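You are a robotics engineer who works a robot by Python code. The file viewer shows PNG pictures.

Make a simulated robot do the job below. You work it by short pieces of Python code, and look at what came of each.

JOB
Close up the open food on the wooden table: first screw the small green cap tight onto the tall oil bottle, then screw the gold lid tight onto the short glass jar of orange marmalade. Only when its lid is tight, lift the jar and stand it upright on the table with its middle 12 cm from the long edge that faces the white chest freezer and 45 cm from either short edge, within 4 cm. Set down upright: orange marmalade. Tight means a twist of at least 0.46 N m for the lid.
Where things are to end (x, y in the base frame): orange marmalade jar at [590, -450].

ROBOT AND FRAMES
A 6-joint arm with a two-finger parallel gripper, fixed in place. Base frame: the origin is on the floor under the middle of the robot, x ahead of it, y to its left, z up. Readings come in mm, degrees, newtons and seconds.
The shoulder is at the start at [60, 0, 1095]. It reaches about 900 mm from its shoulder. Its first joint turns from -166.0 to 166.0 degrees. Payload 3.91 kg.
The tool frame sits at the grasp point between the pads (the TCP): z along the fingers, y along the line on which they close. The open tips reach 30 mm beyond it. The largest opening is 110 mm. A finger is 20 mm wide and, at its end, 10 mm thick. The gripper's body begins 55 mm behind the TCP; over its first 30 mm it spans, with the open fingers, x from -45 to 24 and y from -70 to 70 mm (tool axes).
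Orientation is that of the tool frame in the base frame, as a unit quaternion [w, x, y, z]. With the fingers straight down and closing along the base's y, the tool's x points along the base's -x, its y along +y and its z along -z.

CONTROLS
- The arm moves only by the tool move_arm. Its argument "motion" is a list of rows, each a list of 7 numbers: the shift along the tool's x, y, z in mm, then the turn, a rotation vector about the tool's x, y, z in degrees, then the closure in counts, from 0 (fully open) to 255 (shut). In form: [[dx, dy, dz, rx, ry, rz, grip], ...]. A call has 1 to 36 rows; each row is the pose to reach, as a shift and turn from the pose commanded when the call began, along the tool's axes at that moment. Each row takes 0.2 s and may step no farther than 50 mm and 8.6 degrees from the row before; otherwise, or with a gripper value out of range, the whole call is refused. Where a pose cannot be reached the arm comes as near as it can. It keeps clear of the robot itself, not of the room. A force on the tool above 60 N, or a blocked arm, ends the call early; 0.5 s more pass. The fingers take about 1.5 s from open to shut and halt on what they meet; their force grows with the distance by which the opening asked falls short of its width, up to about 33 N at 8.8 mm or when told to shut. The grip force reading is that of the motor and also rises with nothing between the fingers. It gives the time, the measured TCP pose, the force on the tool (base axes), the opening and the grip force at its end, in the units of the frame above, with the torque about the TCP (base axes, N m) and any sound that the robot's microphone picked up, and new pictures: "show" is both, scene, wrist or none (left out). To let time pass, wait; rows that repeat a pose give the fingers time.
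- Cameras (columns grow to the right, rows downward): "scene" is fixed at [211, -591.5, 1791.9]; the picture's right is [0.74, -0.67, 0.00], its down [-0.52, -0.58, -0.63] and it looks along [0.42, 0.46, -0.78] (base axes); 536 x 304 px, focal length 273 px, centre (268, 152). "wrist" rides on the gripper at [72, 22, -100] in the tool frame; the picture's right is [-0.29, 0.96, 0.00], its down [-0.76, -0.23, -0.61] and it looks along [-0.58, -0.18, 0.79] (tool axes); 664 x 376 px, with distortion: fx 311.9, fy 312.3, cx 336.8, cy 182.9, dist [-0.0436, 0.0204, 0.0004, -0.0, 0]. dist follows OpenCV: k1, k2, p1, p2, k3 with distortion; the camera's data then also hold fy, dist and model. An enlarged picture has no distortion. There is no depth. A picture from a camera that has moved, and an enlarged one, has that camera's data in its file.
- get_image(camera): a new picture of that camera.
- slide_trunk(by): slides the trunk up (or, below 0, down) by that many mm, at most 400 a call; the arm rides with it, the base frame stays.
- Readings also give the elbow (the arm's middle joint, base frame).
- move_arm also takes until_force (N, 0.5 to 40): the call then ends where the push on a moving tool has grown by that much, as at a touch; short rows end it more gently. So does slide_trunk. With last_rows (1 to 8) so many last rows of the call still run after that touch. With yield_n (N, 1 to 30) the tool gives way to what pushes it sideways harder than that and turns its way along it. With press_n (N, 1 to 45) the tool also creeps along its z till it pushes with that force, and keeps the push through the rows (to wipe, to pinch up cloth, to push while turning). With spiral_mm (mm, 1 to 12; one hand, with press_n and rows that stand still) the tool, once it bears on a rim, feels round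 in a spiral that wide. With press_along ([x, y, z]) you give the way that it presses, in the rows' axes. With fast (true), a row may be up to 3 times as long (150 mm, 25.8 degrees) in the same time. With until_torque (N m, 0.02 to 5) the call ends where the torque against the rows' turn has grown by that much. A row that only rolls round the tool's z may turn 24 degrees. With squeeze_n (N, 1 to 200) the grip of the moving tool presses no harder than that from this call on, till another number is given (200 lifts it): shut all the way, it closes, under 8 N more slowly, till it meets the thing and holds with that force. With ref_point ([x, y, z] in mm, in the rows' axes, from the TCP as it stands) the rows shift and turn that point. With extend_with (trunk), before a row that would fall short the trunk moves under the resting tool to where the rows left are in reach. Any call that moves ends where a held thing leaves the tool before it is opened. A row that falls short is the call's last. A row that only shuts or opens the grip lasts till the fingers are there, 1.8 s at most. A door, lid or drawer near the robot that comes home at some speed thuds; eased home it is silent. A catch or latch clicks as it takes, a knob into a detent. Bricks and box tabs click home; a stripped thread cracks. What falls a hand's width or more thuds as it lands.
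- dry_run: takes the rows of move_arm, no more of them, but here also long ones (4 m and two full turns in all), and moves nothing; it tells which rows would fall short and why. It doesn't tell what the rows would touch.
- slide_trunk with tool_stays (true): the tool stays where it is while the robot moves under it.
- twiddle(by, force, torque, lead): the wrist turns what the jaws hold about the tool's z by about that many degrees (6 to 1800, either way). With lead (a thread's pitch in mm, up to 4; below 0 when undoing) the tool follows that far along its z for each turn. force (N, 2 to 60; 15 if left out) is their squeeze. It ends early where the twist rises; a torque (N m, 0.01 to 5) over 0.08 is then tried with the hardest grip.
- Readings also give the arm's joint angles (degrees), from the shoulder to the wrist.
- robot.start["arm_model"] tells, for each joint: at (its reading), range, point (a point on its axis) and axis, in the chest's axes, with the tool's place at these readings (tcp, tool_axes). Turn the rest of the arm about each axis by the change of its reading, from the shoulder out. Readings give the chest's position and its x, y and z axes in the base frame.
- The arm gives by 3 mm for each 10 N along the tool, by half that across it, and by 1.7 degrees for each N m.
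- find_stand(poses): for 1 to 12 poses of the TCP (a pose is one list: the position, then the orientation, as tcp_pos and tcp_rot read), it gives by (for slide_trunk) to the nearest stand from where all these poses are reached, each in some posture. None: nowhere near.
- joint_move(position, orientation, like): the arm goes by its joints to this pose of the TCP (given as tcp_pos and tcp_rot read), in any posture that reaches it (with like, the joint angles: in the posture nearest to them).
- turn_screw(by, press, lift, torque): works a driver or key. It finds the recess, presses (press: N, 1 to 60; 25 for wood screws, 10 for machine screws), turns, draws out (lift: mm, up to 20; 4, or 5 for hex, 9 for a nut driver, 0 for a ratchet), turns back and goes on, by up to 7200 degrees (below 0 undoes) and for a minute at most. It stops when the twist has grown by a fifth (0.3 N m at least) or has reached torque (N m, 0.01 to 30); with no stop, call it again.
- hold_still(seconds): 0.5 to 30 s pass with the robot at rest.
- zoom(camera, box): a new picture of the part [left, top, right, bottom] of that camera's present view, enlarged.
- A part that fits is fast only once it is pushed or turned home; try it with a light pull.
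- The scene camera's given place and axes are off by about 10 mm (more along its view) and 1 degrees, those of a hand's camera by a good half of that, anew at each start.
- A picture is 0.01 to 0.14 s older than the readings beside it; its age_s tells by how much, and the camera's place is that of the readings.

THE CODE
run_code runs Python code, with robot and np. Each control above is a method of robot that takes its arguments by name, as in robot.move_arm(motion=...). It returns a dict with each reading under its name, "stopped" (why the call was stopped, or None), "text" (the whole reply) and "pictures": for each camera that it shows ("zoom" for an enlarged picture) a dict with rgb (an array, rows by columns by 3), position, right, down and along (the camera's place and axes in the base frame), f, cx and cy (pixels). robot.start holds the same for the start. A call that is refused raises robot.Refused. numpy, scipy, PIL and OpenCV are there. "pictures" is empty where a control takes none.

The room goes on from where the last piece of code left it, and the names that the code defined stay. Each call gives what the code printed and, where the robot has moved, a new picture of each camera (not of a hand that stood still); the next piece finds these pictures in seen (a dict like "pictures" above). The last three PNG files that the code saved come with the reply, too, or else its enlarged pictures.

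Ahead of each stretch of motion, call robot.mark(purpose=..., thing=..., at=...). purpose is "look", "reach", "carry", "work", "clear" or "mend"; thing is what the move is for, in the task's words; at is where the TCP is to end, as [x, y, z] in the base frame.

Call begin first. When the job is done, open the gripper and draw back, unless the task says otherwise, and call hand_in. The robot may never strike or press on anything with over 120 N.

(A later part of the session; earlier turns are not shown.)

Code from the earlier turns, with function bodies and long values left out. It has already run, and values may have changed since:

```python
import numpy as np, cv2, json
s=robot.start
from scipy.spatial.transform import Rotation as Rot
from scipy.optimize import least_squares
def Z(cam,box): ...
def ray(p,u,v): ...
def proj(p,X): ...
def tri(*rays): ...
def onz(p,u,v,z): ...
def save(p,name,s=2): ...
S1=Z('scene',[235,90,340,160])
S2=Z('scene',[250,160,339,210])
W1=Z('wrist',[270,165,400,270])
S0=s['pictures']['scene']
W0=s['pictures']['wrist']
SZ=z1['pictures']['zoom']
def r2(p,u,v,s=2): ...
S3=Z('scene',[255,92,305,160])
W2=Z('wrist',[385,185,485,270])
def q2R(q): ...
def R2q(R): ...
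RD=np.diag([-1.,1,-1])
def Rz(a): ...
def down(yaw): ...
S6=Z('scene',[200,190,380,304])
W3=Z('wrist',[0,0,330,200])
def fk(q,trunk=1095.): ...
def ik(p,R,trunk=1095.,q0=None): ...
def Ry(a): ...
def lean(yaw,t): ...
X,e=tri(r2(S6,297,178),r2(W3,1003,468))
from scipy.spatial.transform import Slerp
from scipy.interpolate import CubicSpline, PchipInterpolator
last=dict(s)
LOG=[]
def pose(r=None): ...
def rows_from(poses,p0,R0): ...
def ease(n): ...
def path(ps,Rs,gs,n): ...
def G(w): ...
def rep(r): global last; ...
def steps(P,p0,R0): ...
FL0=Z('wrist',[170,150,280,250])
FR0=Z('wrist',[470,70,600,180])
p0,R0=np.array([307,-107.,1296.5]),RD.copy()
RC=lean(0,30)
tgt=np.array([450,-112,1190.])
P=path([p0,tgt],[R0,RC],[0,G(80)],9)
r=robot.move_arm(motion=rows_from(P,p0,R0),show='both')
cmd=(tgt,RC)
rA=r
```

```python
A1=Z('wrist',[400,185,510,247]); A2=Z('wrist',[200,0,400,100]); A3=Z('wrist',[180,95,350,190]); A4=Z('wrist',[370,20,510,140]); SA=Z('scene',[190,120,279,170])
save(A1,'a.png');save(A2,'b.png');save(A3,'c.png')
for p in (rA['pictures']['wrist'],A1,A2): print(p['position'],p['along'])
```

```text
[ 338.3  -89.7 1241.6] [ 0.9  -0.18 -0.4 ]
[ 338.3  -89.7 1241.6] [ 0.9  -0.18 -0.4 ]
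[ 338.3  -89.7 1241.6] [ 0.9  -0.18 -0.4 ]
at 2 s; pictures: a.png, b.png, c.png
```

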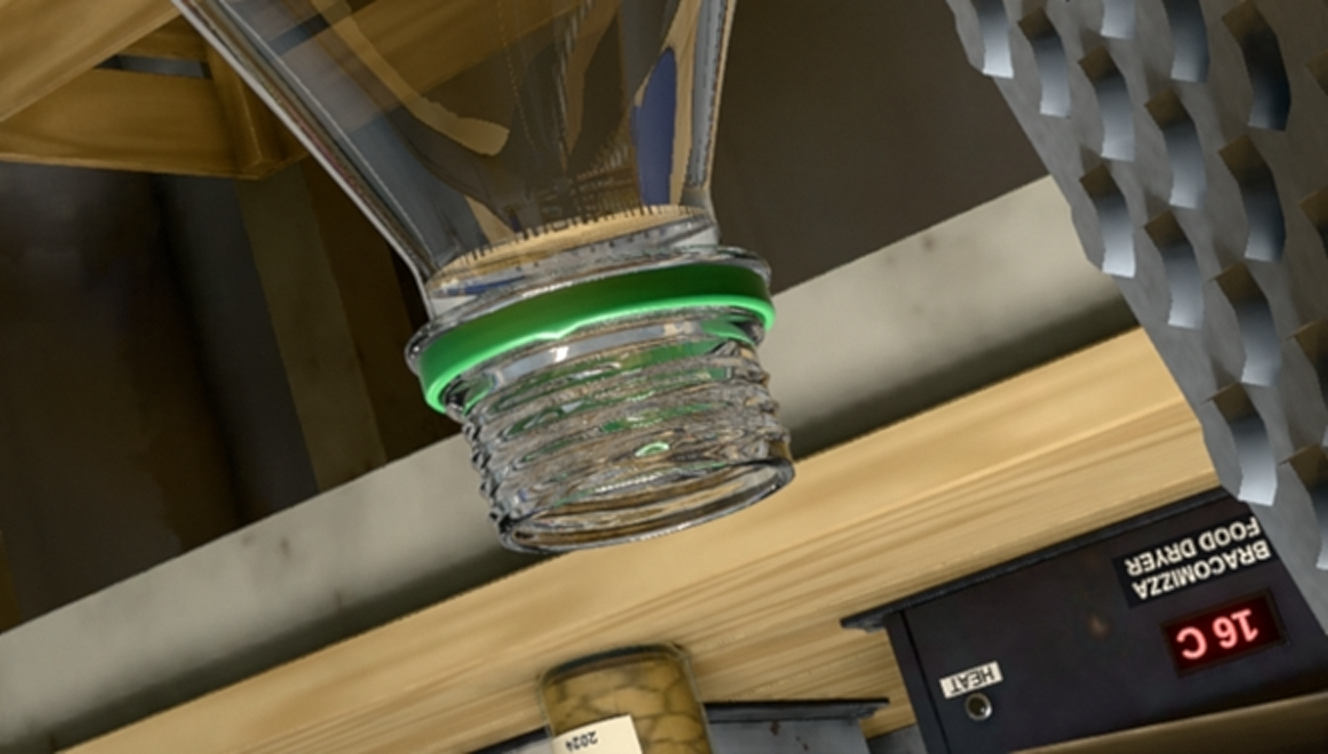

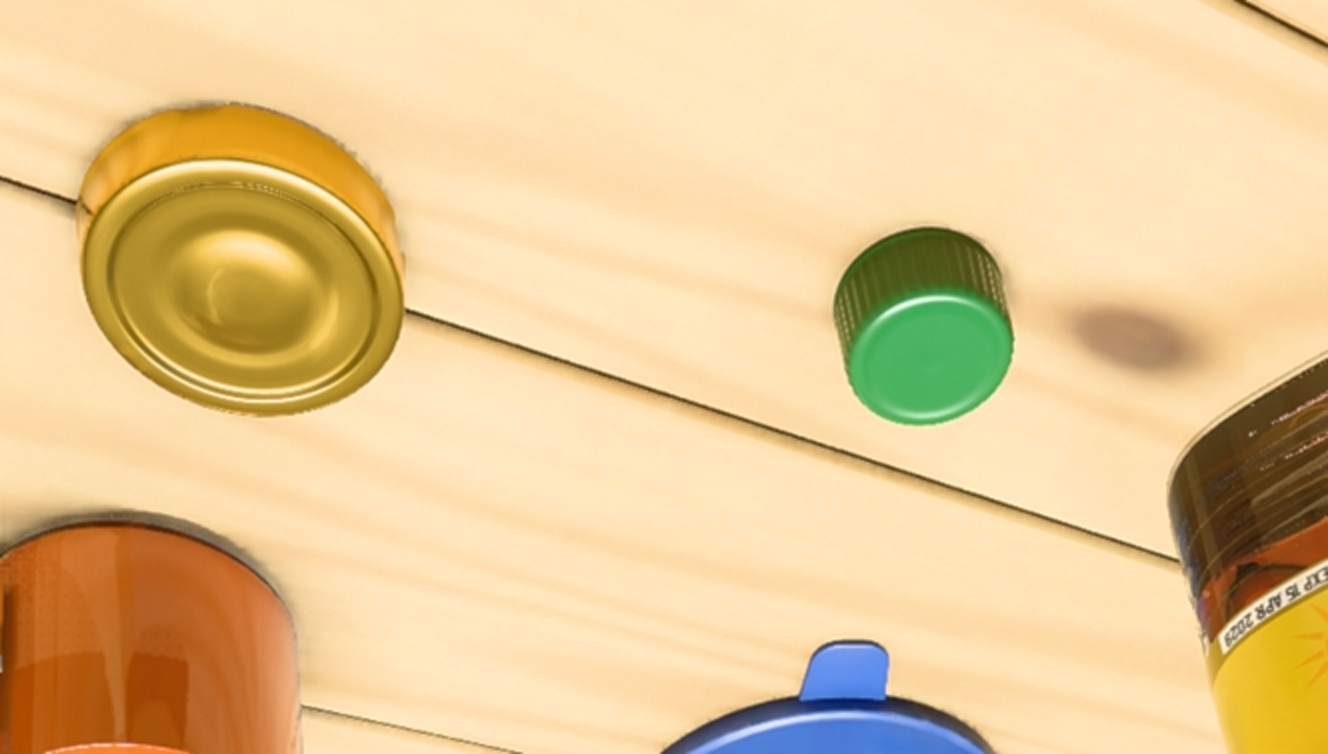

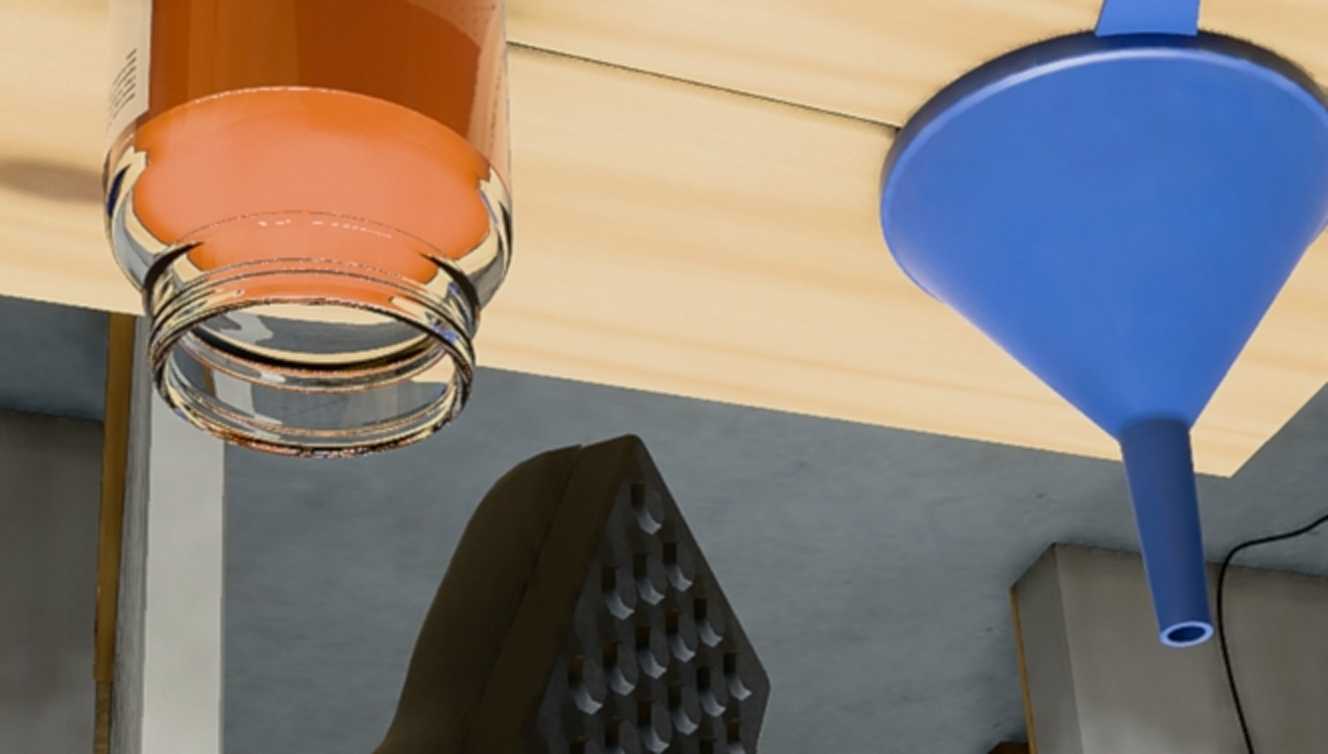

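```python
save(A4,'a.png');save(SA,'b.png')
```

```text
at 2 s; pictures: a.png, b.png
```

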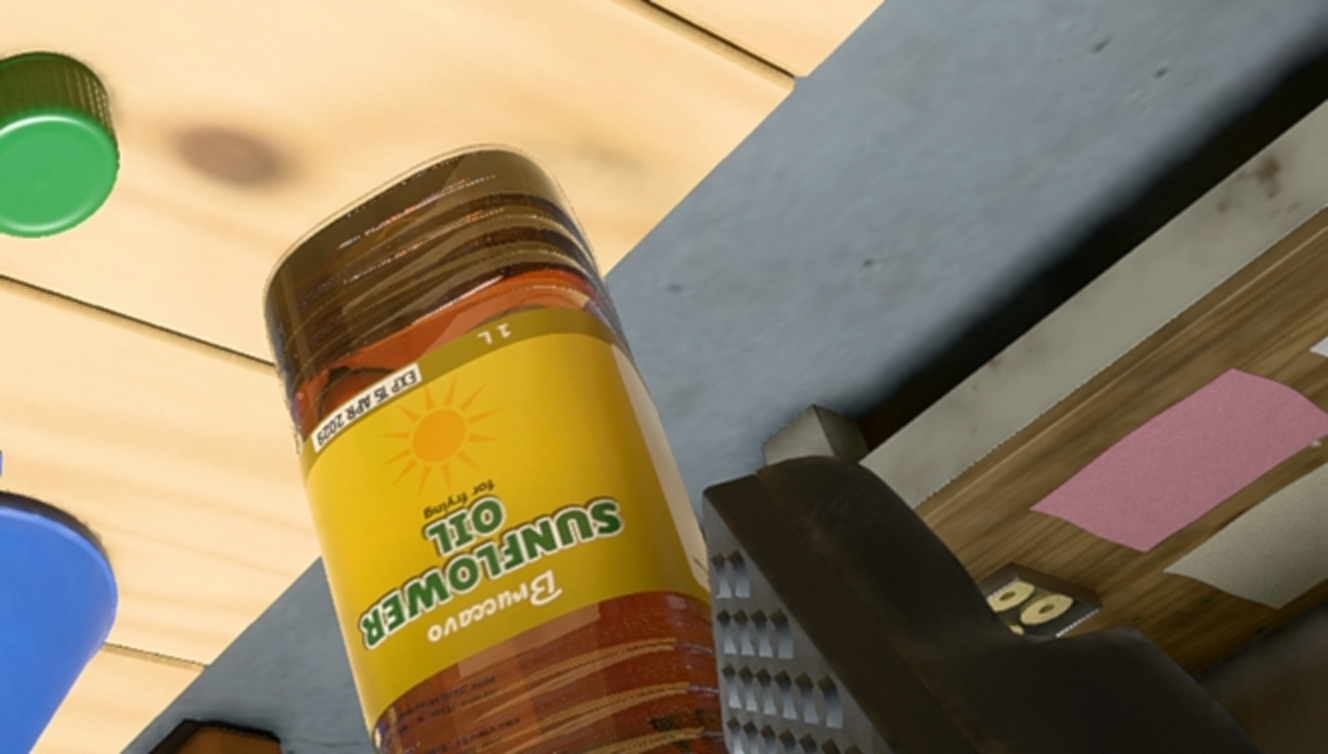

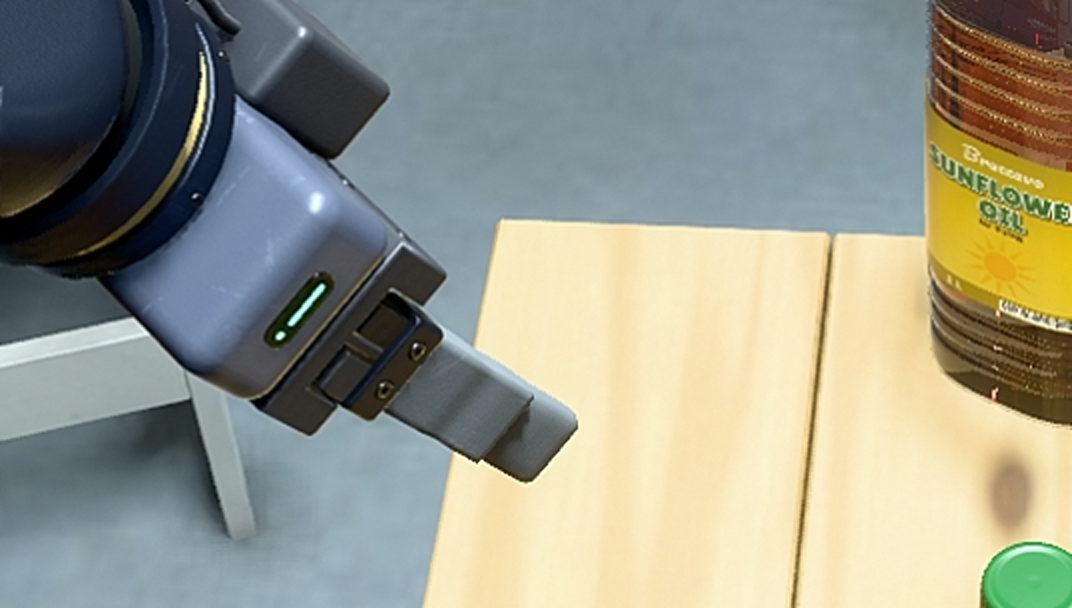

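```python
# observations: (name, view, picture, u, v, scale, sigma_px_in_saved)
OBS=[]; FING=[]; VIEW={'0':s,'A':rA}
def ob(name,view,p,u,v,sc=2,sg=2.): OBS.append((name,view,p,(u+.5)/sc-.5,(v+.5)/sc-.5,sg/sc))
def fo(view,p,side,xs,w,u,v,sc=2,sg=3.): FING.append((view,p,side,xs,w,(u+.5)/sc-.5,(v+.5)/sc-.5,sg/sc))
ob('cap','S',S2,311,100);ob('cap','0',W1,1005,234);ob('cap','A',A2,930,359)
ob('lid','S',S2,426,458);ob('lid','0',W1,539,157);ob('lid','A',A2,243,291)
ob('jar','S',S2,826,312);ob('jar','0',W1,360,637);ob('jar','A',A3,313,379)
ob('knot','S',SA,1010,490,2,4);ob('knot','0',W2,388,111,2,5);ob('knot','A',A2,1132,337,2,5)
ob('g1','S',S1,289,427);ob('g1','0',W2,960,81);ob('g1','A',A4,797,79)
ob('g2','0',W2,365,671);ob('g2','A',A4,209,664)
ob('sun','S',S3,709,668,3,3);ob('sun','0',W2,594,377);ob('sun','A',A4,440,434)
ob('ftip','S',S1,830,436);ob('ftip','A',A3,1186,634)
ob('c2','S',S1,1027,457);ob('c2','A',A3,1232,478)
ob('mouth','S',S3,794,79,3,4);ob('mouth','A',A1,648,504,2,4)
fo('0',FL0,-1,1,109.9,722,57);fo('0',FL0,-1,-1,109.9,865,294);fo('0',FR0,1,1,109.9,307,126);fo('0',FR0,1,-1,109.9,313,410)
fo('A',A3,-1,1,81.1,637,433);fo('A',A3,-1,-1,81.1,772,686);fo('A',A4,1,1,81.1,702,490)
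# nominal camera in tool frame (mean over the views)
def camtool(r):
    p,R=pose(r); w=r['pictures']['wrist']; return R.T@(w['position']-p), R.T@np.array([w['right'],w['down'],w['along']]).T
for k in VIEW: print(camtool(VIEW[k])[0], Rot.from_matrix(camtool(VIEW[k])[1]).as_rotvec(degrees=True))
def rv(x): return Rot.from_rotvec(np.radians(x)).as_matrix()
def Rc(p): return Rot.from_matrix(np.array([p['right'],p['down'],p['along']]).T).as_matrix()
def withpose(p,o,R):
    q=dict(p); q['position']=o; q['right'],q['down'],q['along']=R.T; return q
TABLE=('knot','g1','g2','c2','c1','knot2')
def BA(verbose=True):
    global HE,SC,PT,VP,TZ,FG
    vs=list(VIEW); names=sorted({o[0] for o in OBS})
    ct=np.mean([camtool(VIEW[k])[0] for k in vs],0); cR=Rot.from_matrix(np.array([camtool(VIEW[k])[1] for k in vs])).mean().as_matrix()
    X0=[tri(*[ray(o[2],o[3],o[4]) for o in OBS if o[0]==n])[0] for n in names]
    def un(x):
        he=(ct+x[0:3],cR@rv(x[3:6])); sc=(S0['position']+x[6:9],Rc(S0)@rv(x[9:12]))
        vp={}
        for i,k in enumerate(vs):
            p,R=pose(VIEW[k]); d=x[16+6*i:22+6*i]; vp[k]=(p+d[:3],R@rv(d[3:]))
        pts=dict(zip(names,x[16+6*len(vs):].reshape(-1,3)))
        return he,sc,vp,pts
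    def f(x,det=False):
        he,sc,vp,pts=un(x); res=[];D=[]
        for n,v,p,u,w,sg in OBS:
            cam=sc if v=='S' else (vp[v][0]+vp[v][1]@he[0],vp[v][1]@he[1])
            e=(proj(withpose(p,*cam),pts[n])[0]-[u,w])/sg; res+=list(e); D.append((n,v,e))
        for v,p,side,xs,w,u,vv,sg in FING:
            e=(proj(withpose(p,*he),[xs*(10+x[12]),side*(w/2+x[13]),30+x[14]])[0]-[u,vv])/sg; res+=list(e); D.append(('f',v,e))
        res+=list(x[0:3]/6)+list(x[3:6]/.7)+list(x[6:9]/12)+list(x[9:12]/1.)+[x[12]/.7,(x[13]-.4)/.6,x[14]/.4]
        for i in range(len(vs)): res+=list(x[16+6*i:19+6*i]/.4)+list(x[19+6*i:22+6*i]/.12)
        for n in names:
            if n in TABLE: res.append((pts[n][2]-x[15])/.7)
        return D if det else np.array(res)
    x0=np.r_[np.zeros(15),850,np.zeros(6*len(vs)),np.ravel(X0)]
    r=least_squares(f,x0,loss='soft_l1',f_scale=2); HE,SC,VP,PT=un(r.x); TZ=r.x[15]; FG=r.x[12:15]
    sd=np.sqrt(np.diag(np.linalg.inv(r.jac.T@r.jac)))
    print('he',r.x[:6],sd[:6]);print('sc',r.x[6:12],sd[6:12]);print('fing',r.x[12:15],'table',TZ,sd[15])
    for i,k in enumerate(vs): print(k,r.x[16+6*i:22+6*i])
    for i,n in enumerate(names): print(n,PT[n],sd[16+6*len(vs)+3*i:][:3])
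    print('big',[(n,v,e) for n,v,e in f(r.x,True) if np.abs(e).max()>1.5],'cost',r.cost)
BA()
```

```text
[ 72.16  21.65 -99.49] [-25.56 -34.67 102.73]
[ 72.39  20.97 -99.73] [-25.74 -34.58 102.44]
he [-2.95 -8.71  9.25 -0.11 -0.02  0.36] [0.68 0.68 1.13 0.27 0.25 0.1 ]
sc [  1.74   5.05 -12.67   0.65  -0.42  -0.52] [6.05 7.22 5.96 0.33 0.43 0.25]
fing [-0.32  0.69 -0.05] table 880.2491308886728 3.9545808999997436
0 [-0.   -0.09  0.07 -0.01 -0.06  0.12]
A [-0.    0.08 -0.05 -0.02  0.05 -0.09]
c2 [ 989.33 -212.15  880.27] [6.43 2.97 4.  ]
cap [ 662.16 -124.96  897.67] [3.46 1.72 3.17]
ftip [ 825.53 -199.66 1006.1 ] [4.35 2.1  2.59]
g1 [722.59  50.7  880.23] [3.89 2.51 3.97]
g2 [ 899.91 -124.25  880.22] [5.55 2.45 4.01]
jar [ 678.47 -321.65  982.46] [3.4  2.4  2.34]
knot [690.8  -82.25 880.28] [3.64 2.01 3.95]
lid [ 599.6  -245.62  891.71] [3.13 1.99 2.99]
mouth [ 748.86  -40.35 1153.14] [4.02 1.34 1.82]
sun [709.87 -53.37 959.69] [3.68 1.72 2.9 ]
big [] cost 7.315639709109618
at 2 s; pictures: none, as the robot has not moved
```

```python
p0,R0=cmd
tgt=np.array([617,-125,974.])
P=path([p0,tgt],[R0,RC],[G(80),G(60)],10); print(steps(P,p0,R0))
r=robot.move_arm(motion=rows_from(P,p0,R0),show='both'); rep(r)
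cmd=(tgt,RC); rB=r
```

```text
(np.float64(40.5), np.float64(0.0))
t: 5.5
tcp_pos: [617.4, -125.7, 972.9]
tcp_rot: [0.258, -0.001, 0.966, 0.001]
contact_force: [0.3, -0.5, 0.1]
moment: [0.02, 0.02, 0.03]
width: 59.6
gripper_force: 0.0
joint angles: [15.5, 42.8, 0.0, 85.2, 19.2, 24.1, -31.2]
elbow: [279.1, -59.2, 1381.9]
joints allow a turn about the tool's z of: [200.0, -140.0]
trunk travel left (down, up): [-535.0, 55.0]
chest position: [1.1, 0.3, 1094.1]
chest axes: [[1.0, 0.0, -0.0009], [0.0, 1.0, -0.0001], [0.0009, 0.0001, 1.0]]
at 6 s; pictures: scene, wrist
```

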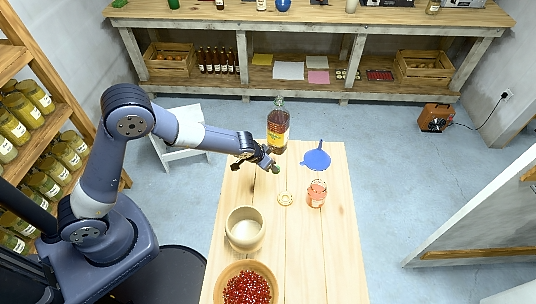

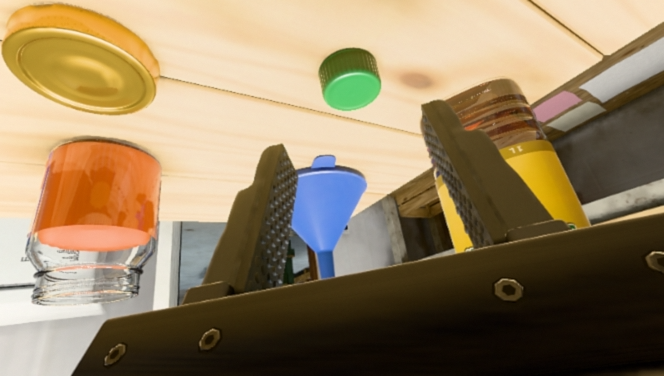

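```python
B1=Z('wrist',[250,35,470,185]); B2=Z('wrist',[0,0,200,125]); B3=Z('wrist',[0,225,180,325]); B4=Z('wrist',[520,10,664,100]); SB=Z('scene',[220,130,309,180])
save(B1,'a.png');save(B2,'b.png');save(B3,'c.png')
```

```text
at 6 s; pictures: a.png, b.png, c.png
```

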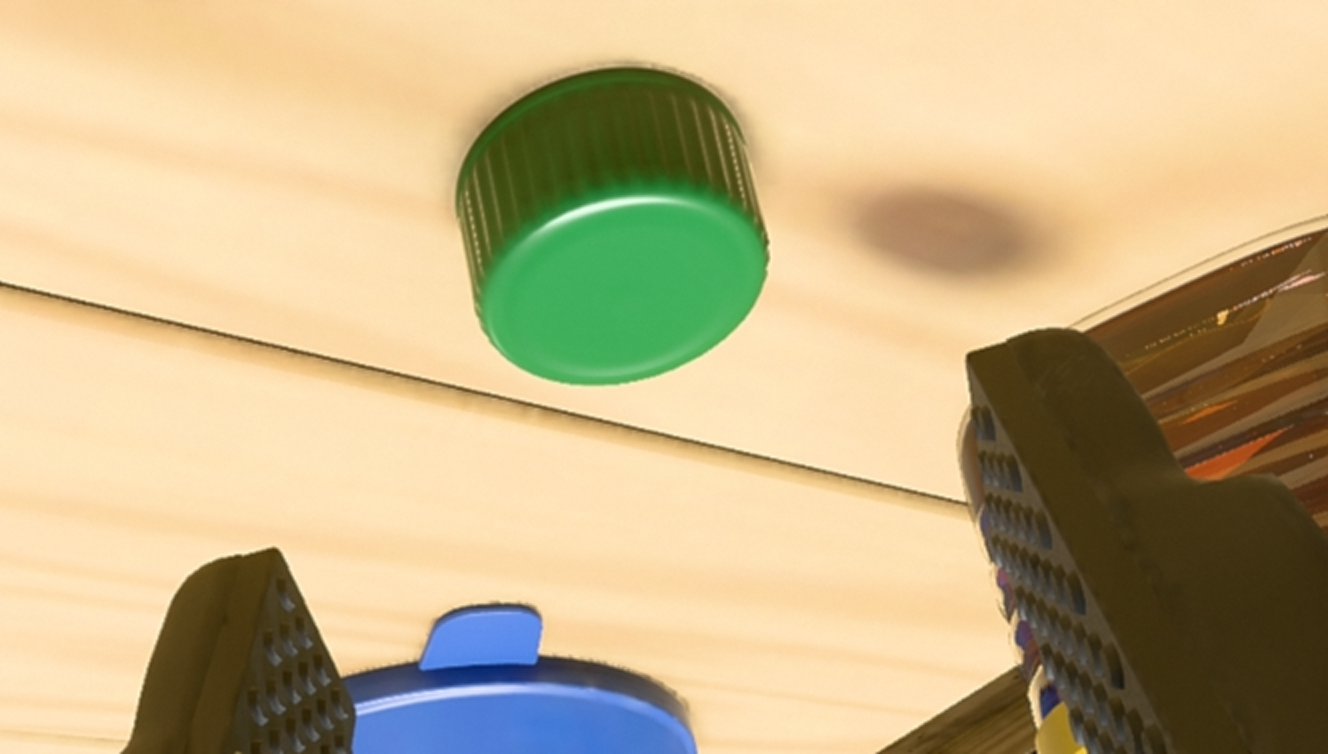

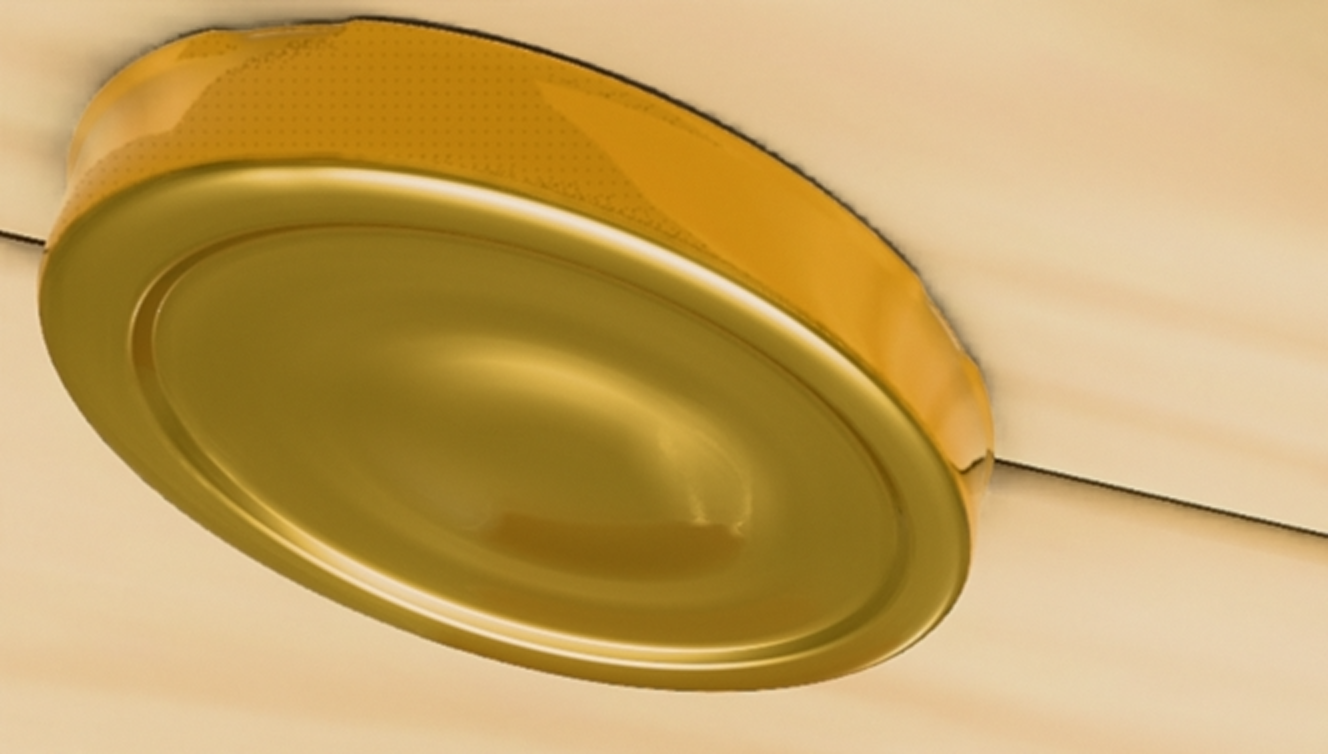

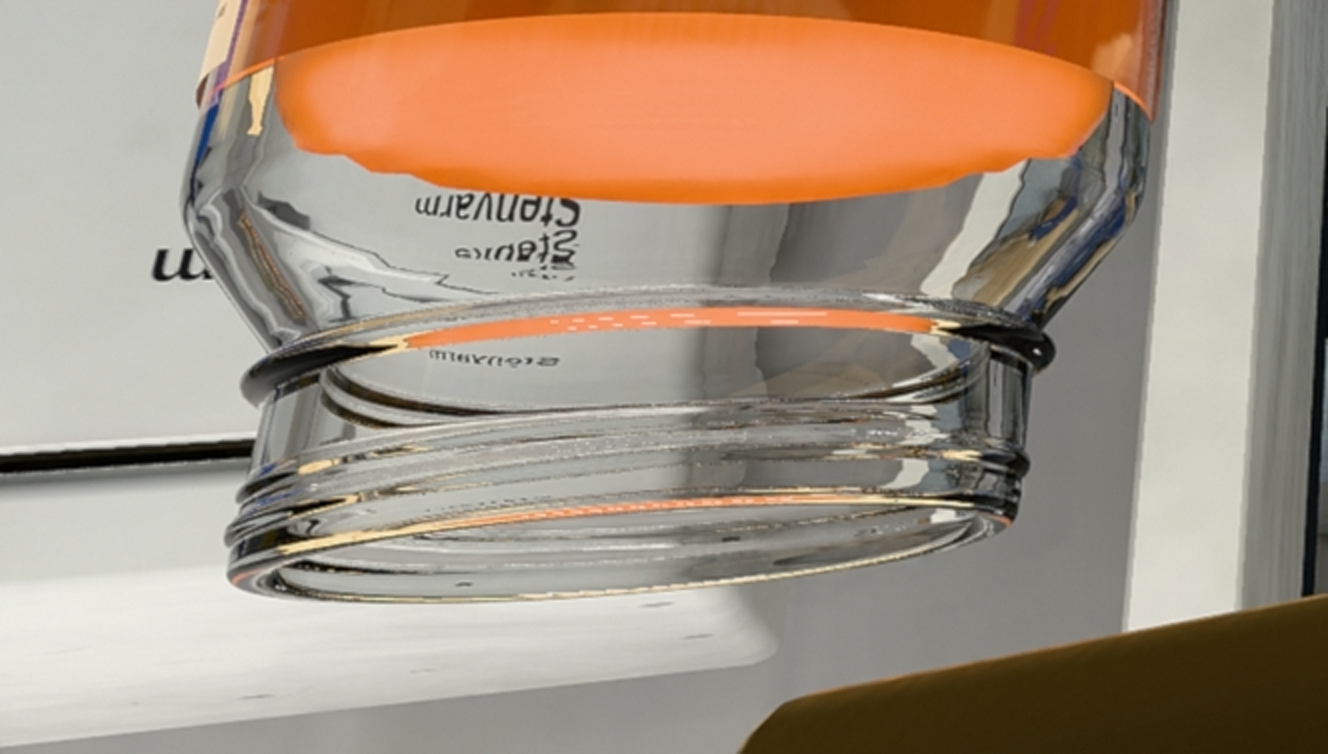

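```python
save(B4,'a.png');save(SB,'b.png')
```

```text
at 6 s; pictures: a.png, b.png
```

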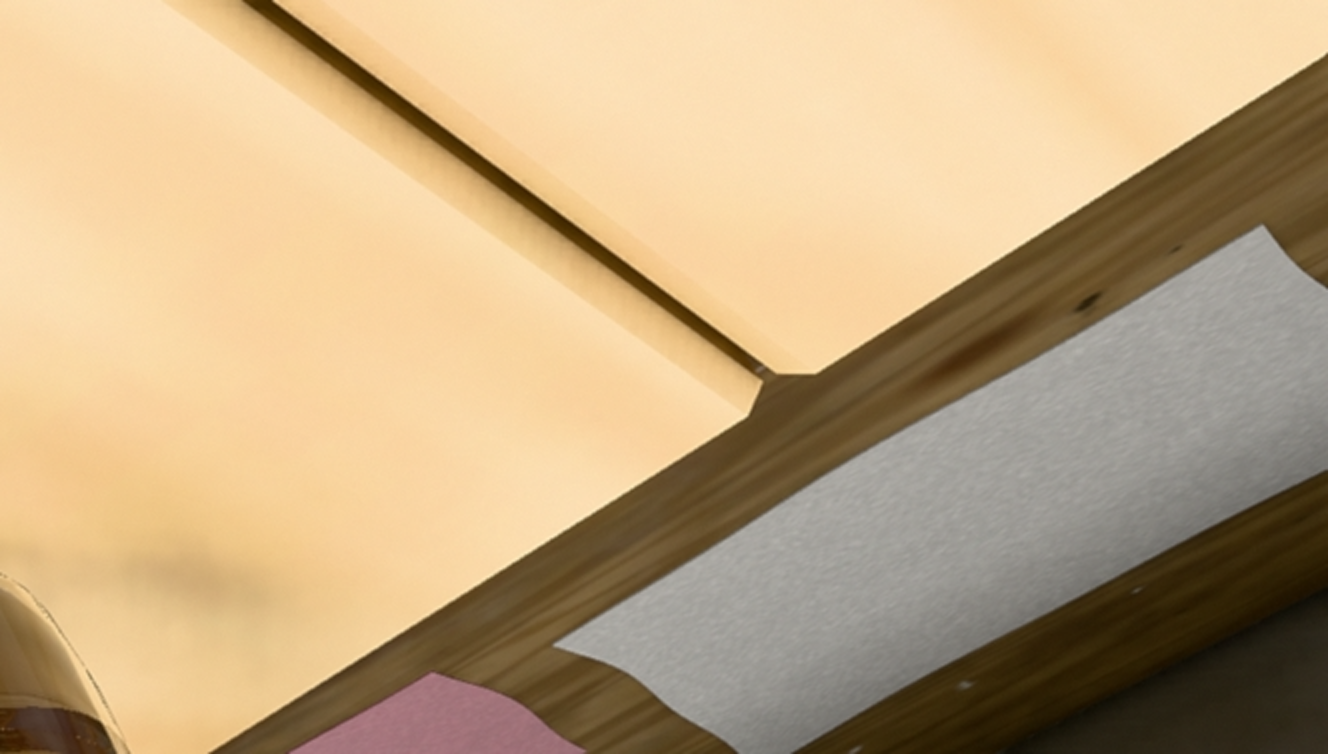

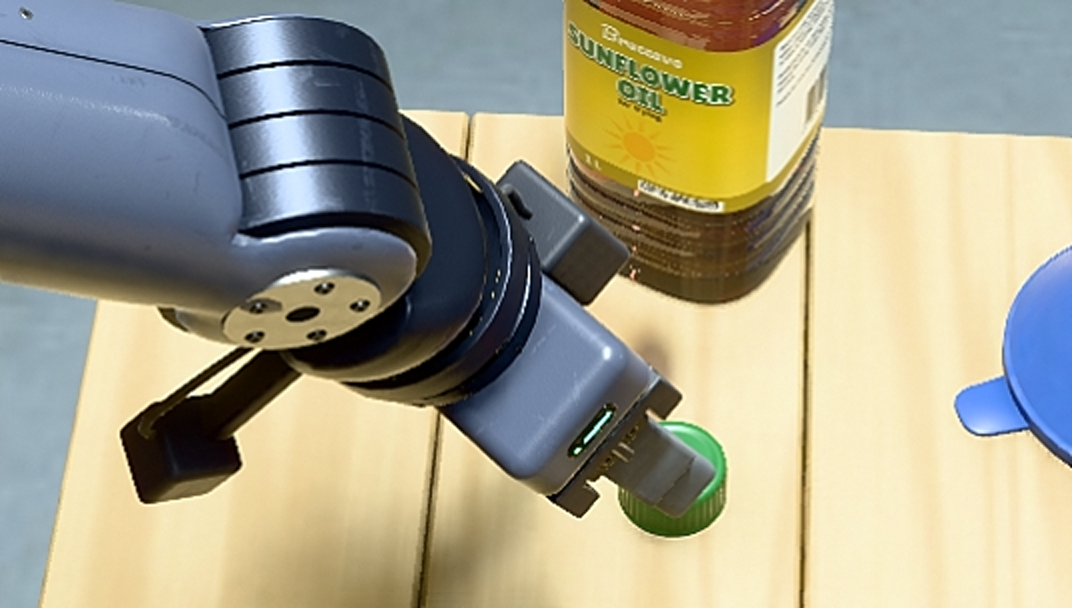

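```python
VIEW['B']=rB
def contour(p,kind,seed,sc=2,up=4):
    im=cv2.resize(np.ascontiguousarray(p['rgb']),None,fx=up,fy=up,interpolation=cv2.INTER_CUBIC).astype(float)
    R_,G_,B_=im[...,0],im[...,1],im[...,2]
    if kind=='green': m=((R_<150)&(G_>R_*0.97))|(G_>R_+5)
    else: m=(B_<112)&(B_<0.62*R_)
    m=cv2.morphologyEx(m.astype(np.uint8),cv2.MORPH_CLOSE,cv2.getStructuringElement(cv2.MORPH_ELLIPSE,(15,15)))
    cs,_=cv2.findContours(m,cv2.RETR_EXTERNAL,cv2.CHAIN_APPROX_NONE); m=cv2.drawContours(np.zeros_like(m),cs,-1,1,-1)
    m=cv2.morphologyEx(m,cv2.MORPH_OPEN,cv2.getStructuringElement(cv2.MORPH_ELLIPSE,(41,41)))
    cs,_=cv2.findContours(m,cv2.RETR_EXTERNAL,cv2.CHAIN_APPROX_NONE)
    c=max(cs,key=lambda c:cv2.pointPolygonTest(c,(seed[0]*up/sc,seed[1]*up/sc),True))[:,0,:]
    return (c+.5)/up-.5
TH=np.radians(np.arange(0,360,3.)); CI=np.c_[np.cos(TH),np.sin(TH),0*TH]
def circ(c,r): return np.array(c)+r*CI
def solid(top,r,h,e=1.8):
    return np.vstack([circ(top+np.array([0,0,-e+e*np.sin(a)]),r-e+e*np.cos(a)) for a in np.radians([0,22,45,67,90])]+[circ(top+np.array([0,0,-h]),r)])
ND=np.array([[np.cos(a),np.sin(a)] for a in np.radians(np.arange(0,360,22.5))])
SIL=[]
for n,v,p,k,sd in (('cap','S',S2,'green',(311,101)),('cap','0',W2,'green',(198,110)),('cap','A',A2,'green',(930,359)),('cap','B',B1,'green',(620,280)),('lid','0',W1,'gold',(539,157)),('lid','A',A2,'gold',(243,291)),('lid','B',B2,'gold',(520,420))):
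    SIL.append((n,v,p,contour(p,k,sd),np.ones(16,bool)))
tiles=[]
for n,v,p,c,_ in SIL:
    im=cv2.resize(np.ascontiguousarray(p['rgb']),None,fx=4,fy=4,interpolation=cv2.INTER_CUBIC); cc=((c+.5)*4-.5).astype(np.int32)
    x0,y0=np.maximum(cc.min(0)-20,0);x1,y1=cc.max(0)+20
    cv2.polylines(im,[cc],True,(255,0,255),max(1,int((x1-x0)/400)))
    tiles.append(cv2.resize(im[y0:y1,x0:x1],(380,380),interpolation=cv2.INTER_AREA))
tiles.append(tiles[0]*0)
save(np.vstack([np.hstack(tiles[:4]),np.hstack(tiles[4:])]),'a.png',1)
```

```text
at 6 s; pictures: a.png
```

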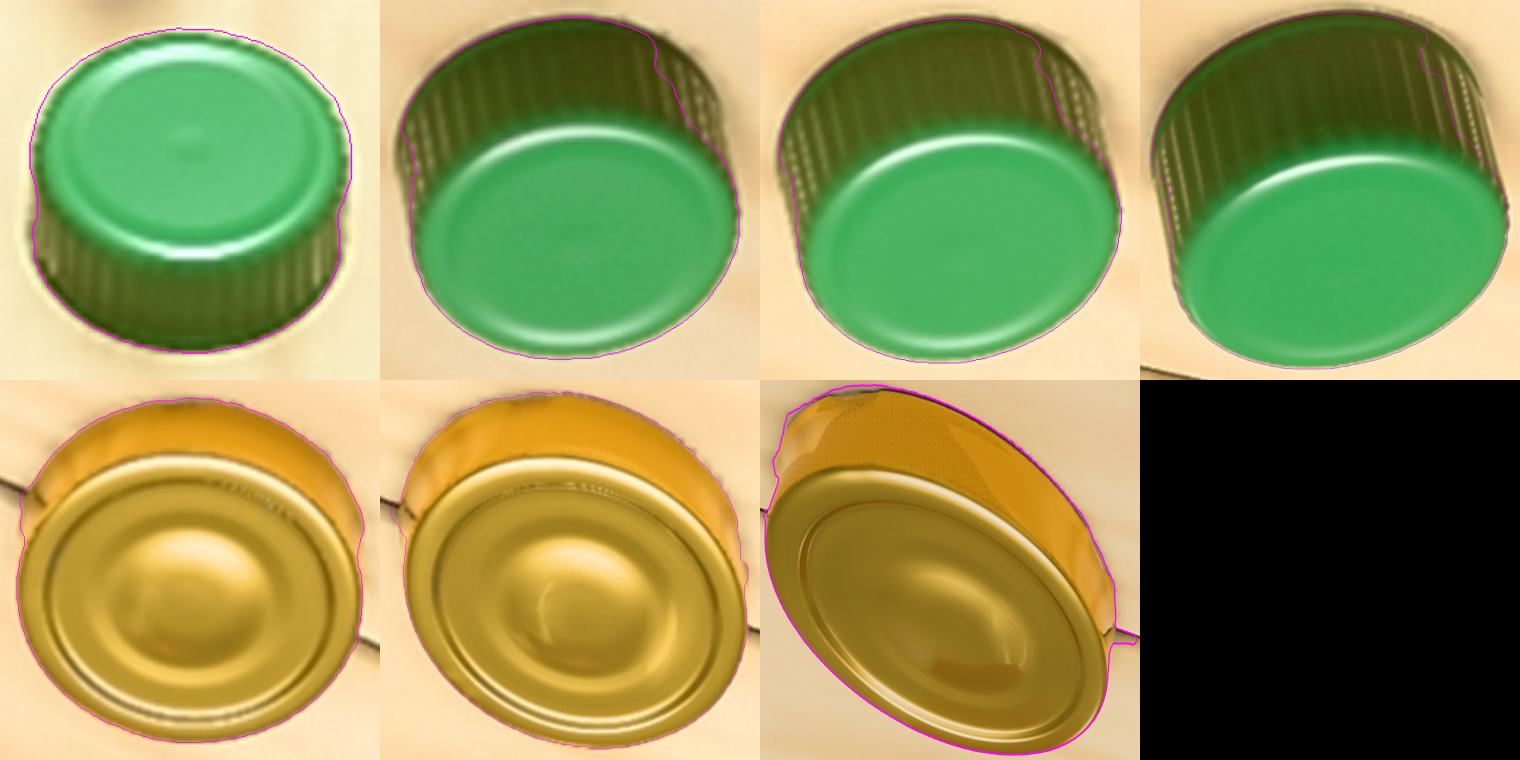

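```python
def contour(p,kind,seed,sc=2,up=4):
    im=cv2.resize(np.ascontiguousarray(p['rgb']),None,fx=up,fy=up,interpolation=cv2.INTER_CUBIC).astype(float)
    R_,G_,B_=im[...,0],im[...,1],im[...,2]
    m=(R_<165) if kind=='green' else (B_<112)&(B_<0.62*R_)&(R_>95)
    m=cv2.morphologyEx(m.astype(np.uint8),cv2.MORPH_CLOSE,cv2.getStructuringElement(cv2.MORPH_ELLIPSE,(15,15)))
    cs,_=cv2.findContours(m,cv2.RETR_EXTERNAL,cv2.CHAIN_APPROX_NONE); m=cv2.drawContours(np.zeros_like(m),cs,-1,1,-1)
    m=cv2.morphologyEx(m,cv2.MORPH_OPEN,cv2.getStructuringElement(cv2.MORPH_ELLIPSE,(91,91)))
    cs,_=cv2.findContours(m,cv2.RETR_EXTERNAL,cv2.CHAIN_APPROX_NONE)
    c=max(cs,key=lambda c:cv2.pointPolygonTest(c,(seed[0]*up/sc,seed[1]*up/sc),True))[:,0,:]
    return (c+.5)/up-.5
SUP=[]  # name, view, picture, directions, supports, sigma
for n,v,p,k,sd in (('cap','S',S2,'green',(311,101)),('cap','0',W2,'green',(198,110)),('cap','A',A2,'green',(930,359)),('cap','B',B1,'green',(620,280)),('lid','0',W1,'gold',(539,157)),('lid','A',A2,'gold',(243,291)),('lid','B',B2,'gold',(520,420))):
    c=contour(p,k,sd); SUP.append((n,v,p,ND,(c@ND.T).max(0),2. if p is B2 else 1.))
DD={'l':[-1,0],'r':[1,0],'t':[0,-1],'b':[0,1]}
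def sup(n,v,p,sc=2,sg=1.,**k):
    SUP.append((n,v,p,np.array([DD[a] for a in k]),np.array([((k[a]+.5)/sc-.5)*sum(DD[a]) for a in k]),sg))
sup('jar','B',B3,l=227,r=1019,b=603);sup('jar','A',A3,l=151,r=474,b=459);sup('jar','0',W1,l=260,r=460,b=701);sup('jar','S',S2,l=727,r=925,t=229)
sup('lid','S',S2,l=326,r=523,t=374)
sup('mouth','A',A1,l=500,r=795,b=554);sup('mouth','S',S3,3,l=736,r=852,t=43)
OBS=[o for o in OBS if o[0] not in('cap','lid','jar','mouth')]
ob('knot','B',B1,940,231,2,7);ob('g1','B',B4,781,393,2,6)
fo('B',B1,-1,1,59.6,275,546);fo('B',B1,1,1,59.6,965,353);fo('B',B1,-1,-1,59.6,356,710)
OBJ={'cap':[662,-125,898,17.5],'lid':[600,-246,892,29.5],'jar':[678,-322,982,27],'mouth':[749,-40,1153,15]}
def model(n,o,tz):
    return solid(o[:3],o[3],o[2]-tz,1.8) if n in('cap','lid') else solid(o[:3],o[3],2.,.9)
def BA():
    global HE,SC,PT,VP,TZ,FG,OBJ,CT,CR
    vs=list(VIEW); names=sorted({o[0] for o in OBS}); on=list(OBJ); n0=16+6*len(vs); n1=n0+3*len(names)
    ct=np.mean([camtool(VIEW[k])[0] for k in vs],0); cR=Rot.from_matrix(np.array([camtool(VIEW[k])[1] for k in vs])).mean().as_matrix(); CT,CR=ct,cR
    X0=[tri(*[ray(o[2],o[3],o[4]) for o in OBS if o[0]==n])[0] for n in names]
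    base={k:bestpose(VIEW[k]) for k in vs}
    def un(x):
        he=(ct+x[0:3],cR@rv(x[3:6])); sc=(S0['position']+x[6:9],Rc(S0)@rv(x[9:12])); vp={}
        for i,k in enumerate(vs):
            p,R=base[k]; d=x[16+6*i:22+6*i]; vp[k]=(p+d[:3],R@rv(d[3:]))
        return he,sc,vp,dict(zip(names,x[n0:n1].reshape(-1,3))),dict(zip(on,x[n1:].reshape(-1,4)))
    def f(x,det=False):
        he,sc,vp,pts,obj=un(x); res=[];D=[]
        cam=lambda v: sc if v=='S' else (vp[v][0]+vp[v][1]@he[0],vp[v][1]@he[1])
        for n,v,p,u,w,sg in OBS:
            e=(proj(withpose(p,*cam(v)),pts[n])[0]-[u,w])/sg; res+=list(e); D.append((n,v,e))
        for n,v,p,N,S_,sg in SUP:
            e=((proj(withpose(p,*cam(v)),model(n,obj[n],x[15]))@N.T).max(0)-S_)/sg; res+=list(e); D.append((n,v,e))
        for v,p,side,xs,w,u,vv,sg in FING:
            e=(proj(withpose(p,*he),[xs*(10+x[12]),side*(w/2+x[13]),30+x[14]])[0]-[u,vv])/sg; res+=list(e); D.append(('f',v,e))
        res+=list(x[0:3]/7)+list(x[3:6]/.7)+list(x[6:9]/12)+list(x[9:12]/1.)+[x[12]/.7,(x[13]-.4)/.6,x[14]/.4]
        for i in range(len(vs)): res+=list(x[16+6*i:19+6*i]/.4)+list(x[19+6*i:22+6*i]/.12)
        for n in names:
            if n in TABLE: res.append((pts[n][2]-x[15])/.7)
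        return D if det else np.array(res)
    x0=np.r_[np.zeros(15),880,np.zeros(6*len(vs)),np.ravel(X0),np.ravel([OBJ[n] for n in on])]
    r=least_squares(f,x0); r=least_squares(f,r.x,loss='soft_l1',f_scale=2); HE,SC,VP,PT,OBJ=un(r.x); TZ=r.x[15]; FG=r.x[12:15]
    sd=np.sqrt(np.diag(np.linalg.inv(r.jac.T@r.jac)))
    print('he',r.x[:6],sd[:6]);print('sc',r.x[6:12],sd[6:12]);print('fing',r.x[12:15],'table',TZ,sd[15])
    for i,k in enumerate(vs): print(k,r.x[16+6*i:22+6*i],VP[k][0])
    for i,n in enumerate(on): print(n,OBJ[n],sd[n1+4*i:][:4])
    print('big',[(n,v,e) for n,v,e in f(r.x,True) if np.abs(e).max()>2],'cost',r.cost)
def bestpose(r):
    p,R=pose(r); w=r['pictures']['wrist']; R2=Rc(w)@CR.T; p2=w['position']-R2@CT
    return (p+p2)/2, Rot.from_matrix(np.array([R,R2])).mean().as_matrix()
for k in VIEW: print(camtool(VIEW[k])[0], Rot.from_matrix(camtool(VIEW[k])[1]).as_rotvec(degrees=True))
BA()
for k in VIEW:
    w=VIEW[k]['pictures']['wrist']; R2=Rc(w)@CR.T; print(k,w['position']-R2@CT,VIEW[k]['tcp_pos'],Rot.from_matrix(R2@(RD if k=='0' else RC).T).as_rotvec(degrees=True),Rot.from_matrix(pose(VIEW[k])[1]@(RD if k=='0' else RC).T).as_rotvec(degrees=True))
```

```text
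[ 72.16  21.65 -99.49] [-25.56 -34.67 102.73]
[ 72.39  20.97 -99.73] [-25.74 -34.58 102.44]
[  71.75   22.05 -100.18] [-25.67 -34.86 102.57]
he [-2.76 -9.08  8.68  0.1   0.06  0.34] [0.45 0.31 0.87 0.13 0.11 0.07]
sc [  3.92   2.92 -14.41   0.71  -0.63  -0.3 ] [4.31 3.73 3.65 0.23 0.25 0.18]
fing [-0.3   0.93 -0.07] table 878.8163859439228 0.842080242036069
0 [ 0.02 -0.02  0.12 -0.02 -0.08  0.05] [ 306.89 -106.45 1296.41]
A [-0.1   0.12 -0.21 -0.04  0.1   0.02] [ 450.62 -110.89 1191.08]
B [ 0.08 -0.1   0.1   0.03 -0.01 -0.08] [ 617.56 -125.66  973.36]
cap [ 661.43 -124.04  896.68   17.88] [1.09 0.47 0.85 0.11]
lid [ 597.93 -244.54  892.58   30.15] [1.   0.53 0.86 0.14]
jar [ 677.95 -320.83  982.05   27.58] [1.07 0.64 0.85 0.11]
mouth [ 749.15  -39.88 1153.01   14.91] [1.93 0.63 0.82 0.15]
big [('lid', 'B', array([-1.44,  0.79, -0.11, -0.86, -1.07, -1.06, -0.43,  0.89,  2.58,
       -1.69, -3.15,  0.03,  0.26,  0.52, -0.63, -1.37]))] cost 31.22116223696553
0 [ 306.74 -106.45 1296.07] [307.0, -106.4, 1296.5] [-0.09 -0.03 -0.03] [-0.11 -0.11  0.11]
A [ 450.65 -111.13 1191.18] [450.8, -110.9, 1191.4] [ 0.14 -0.01  0.  ] [ 0.17 -0.02 -0.19]
B [ 617.57 -125.42  973.62] [617.4, -125.7, 972.9] [ 0.02 -0.    0.06] [0.08 0.09 0.14]
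at 6 s; pictures: none, as the robot has not moved
```

```python
p0,R0=cmd
tgt=np.array([652.0,-123.7,912.8])
P=path([p0,tgt],[R0,RC],[G(60),G(48)],6); print(steps(P,p0,R0))
P+=[(tgt,RC,255)]
robot.mark(purpose='reach',thing='small green cap',at=tgt.tolist())
r=robot.move_arm(motion=rows_from(P,p0,R0),show='both'); rep(r)
cmd=(tgt,RC); rC=r
C1=Z('wrist',[250,70,470,210]); SC1=Z('scene',[230,140,319,190]); save(C1,'a.png'); save(SC1,'b.png')
```

```text
(np.float64(17.0), np.float64(0.0))
t: 7.5
tcp_pos: [652.2, -123.2, 910.6]
tcp_rot: [0.259, 0.0, 0.966, 0.0]
contact_force: [0.5, -0.5, 0.4]
moment: [-0.02, -0.03, 0.01]
width: 35.4
gripper_force: 32.7
joint angles: [14.3, 53.2, 0.0, 78.7, 21.1, 20.1, -32.3]
elbow: [327.2, -68.1, 1335.9]
joints allow a turn about the tool's z of: [200.0, -140.0]
trunk travel left (down, up): [-535.0, 55.0]
chest position: [1.2, 0.4, 1094.1]
chest axes: [[1.0, 0.0, -0.001], [0.0, 1.0, -0.0001], [0.001, 0.0001, 1.0]]
at 8 s; pictures: scene, wrist, a.png, b.png
```

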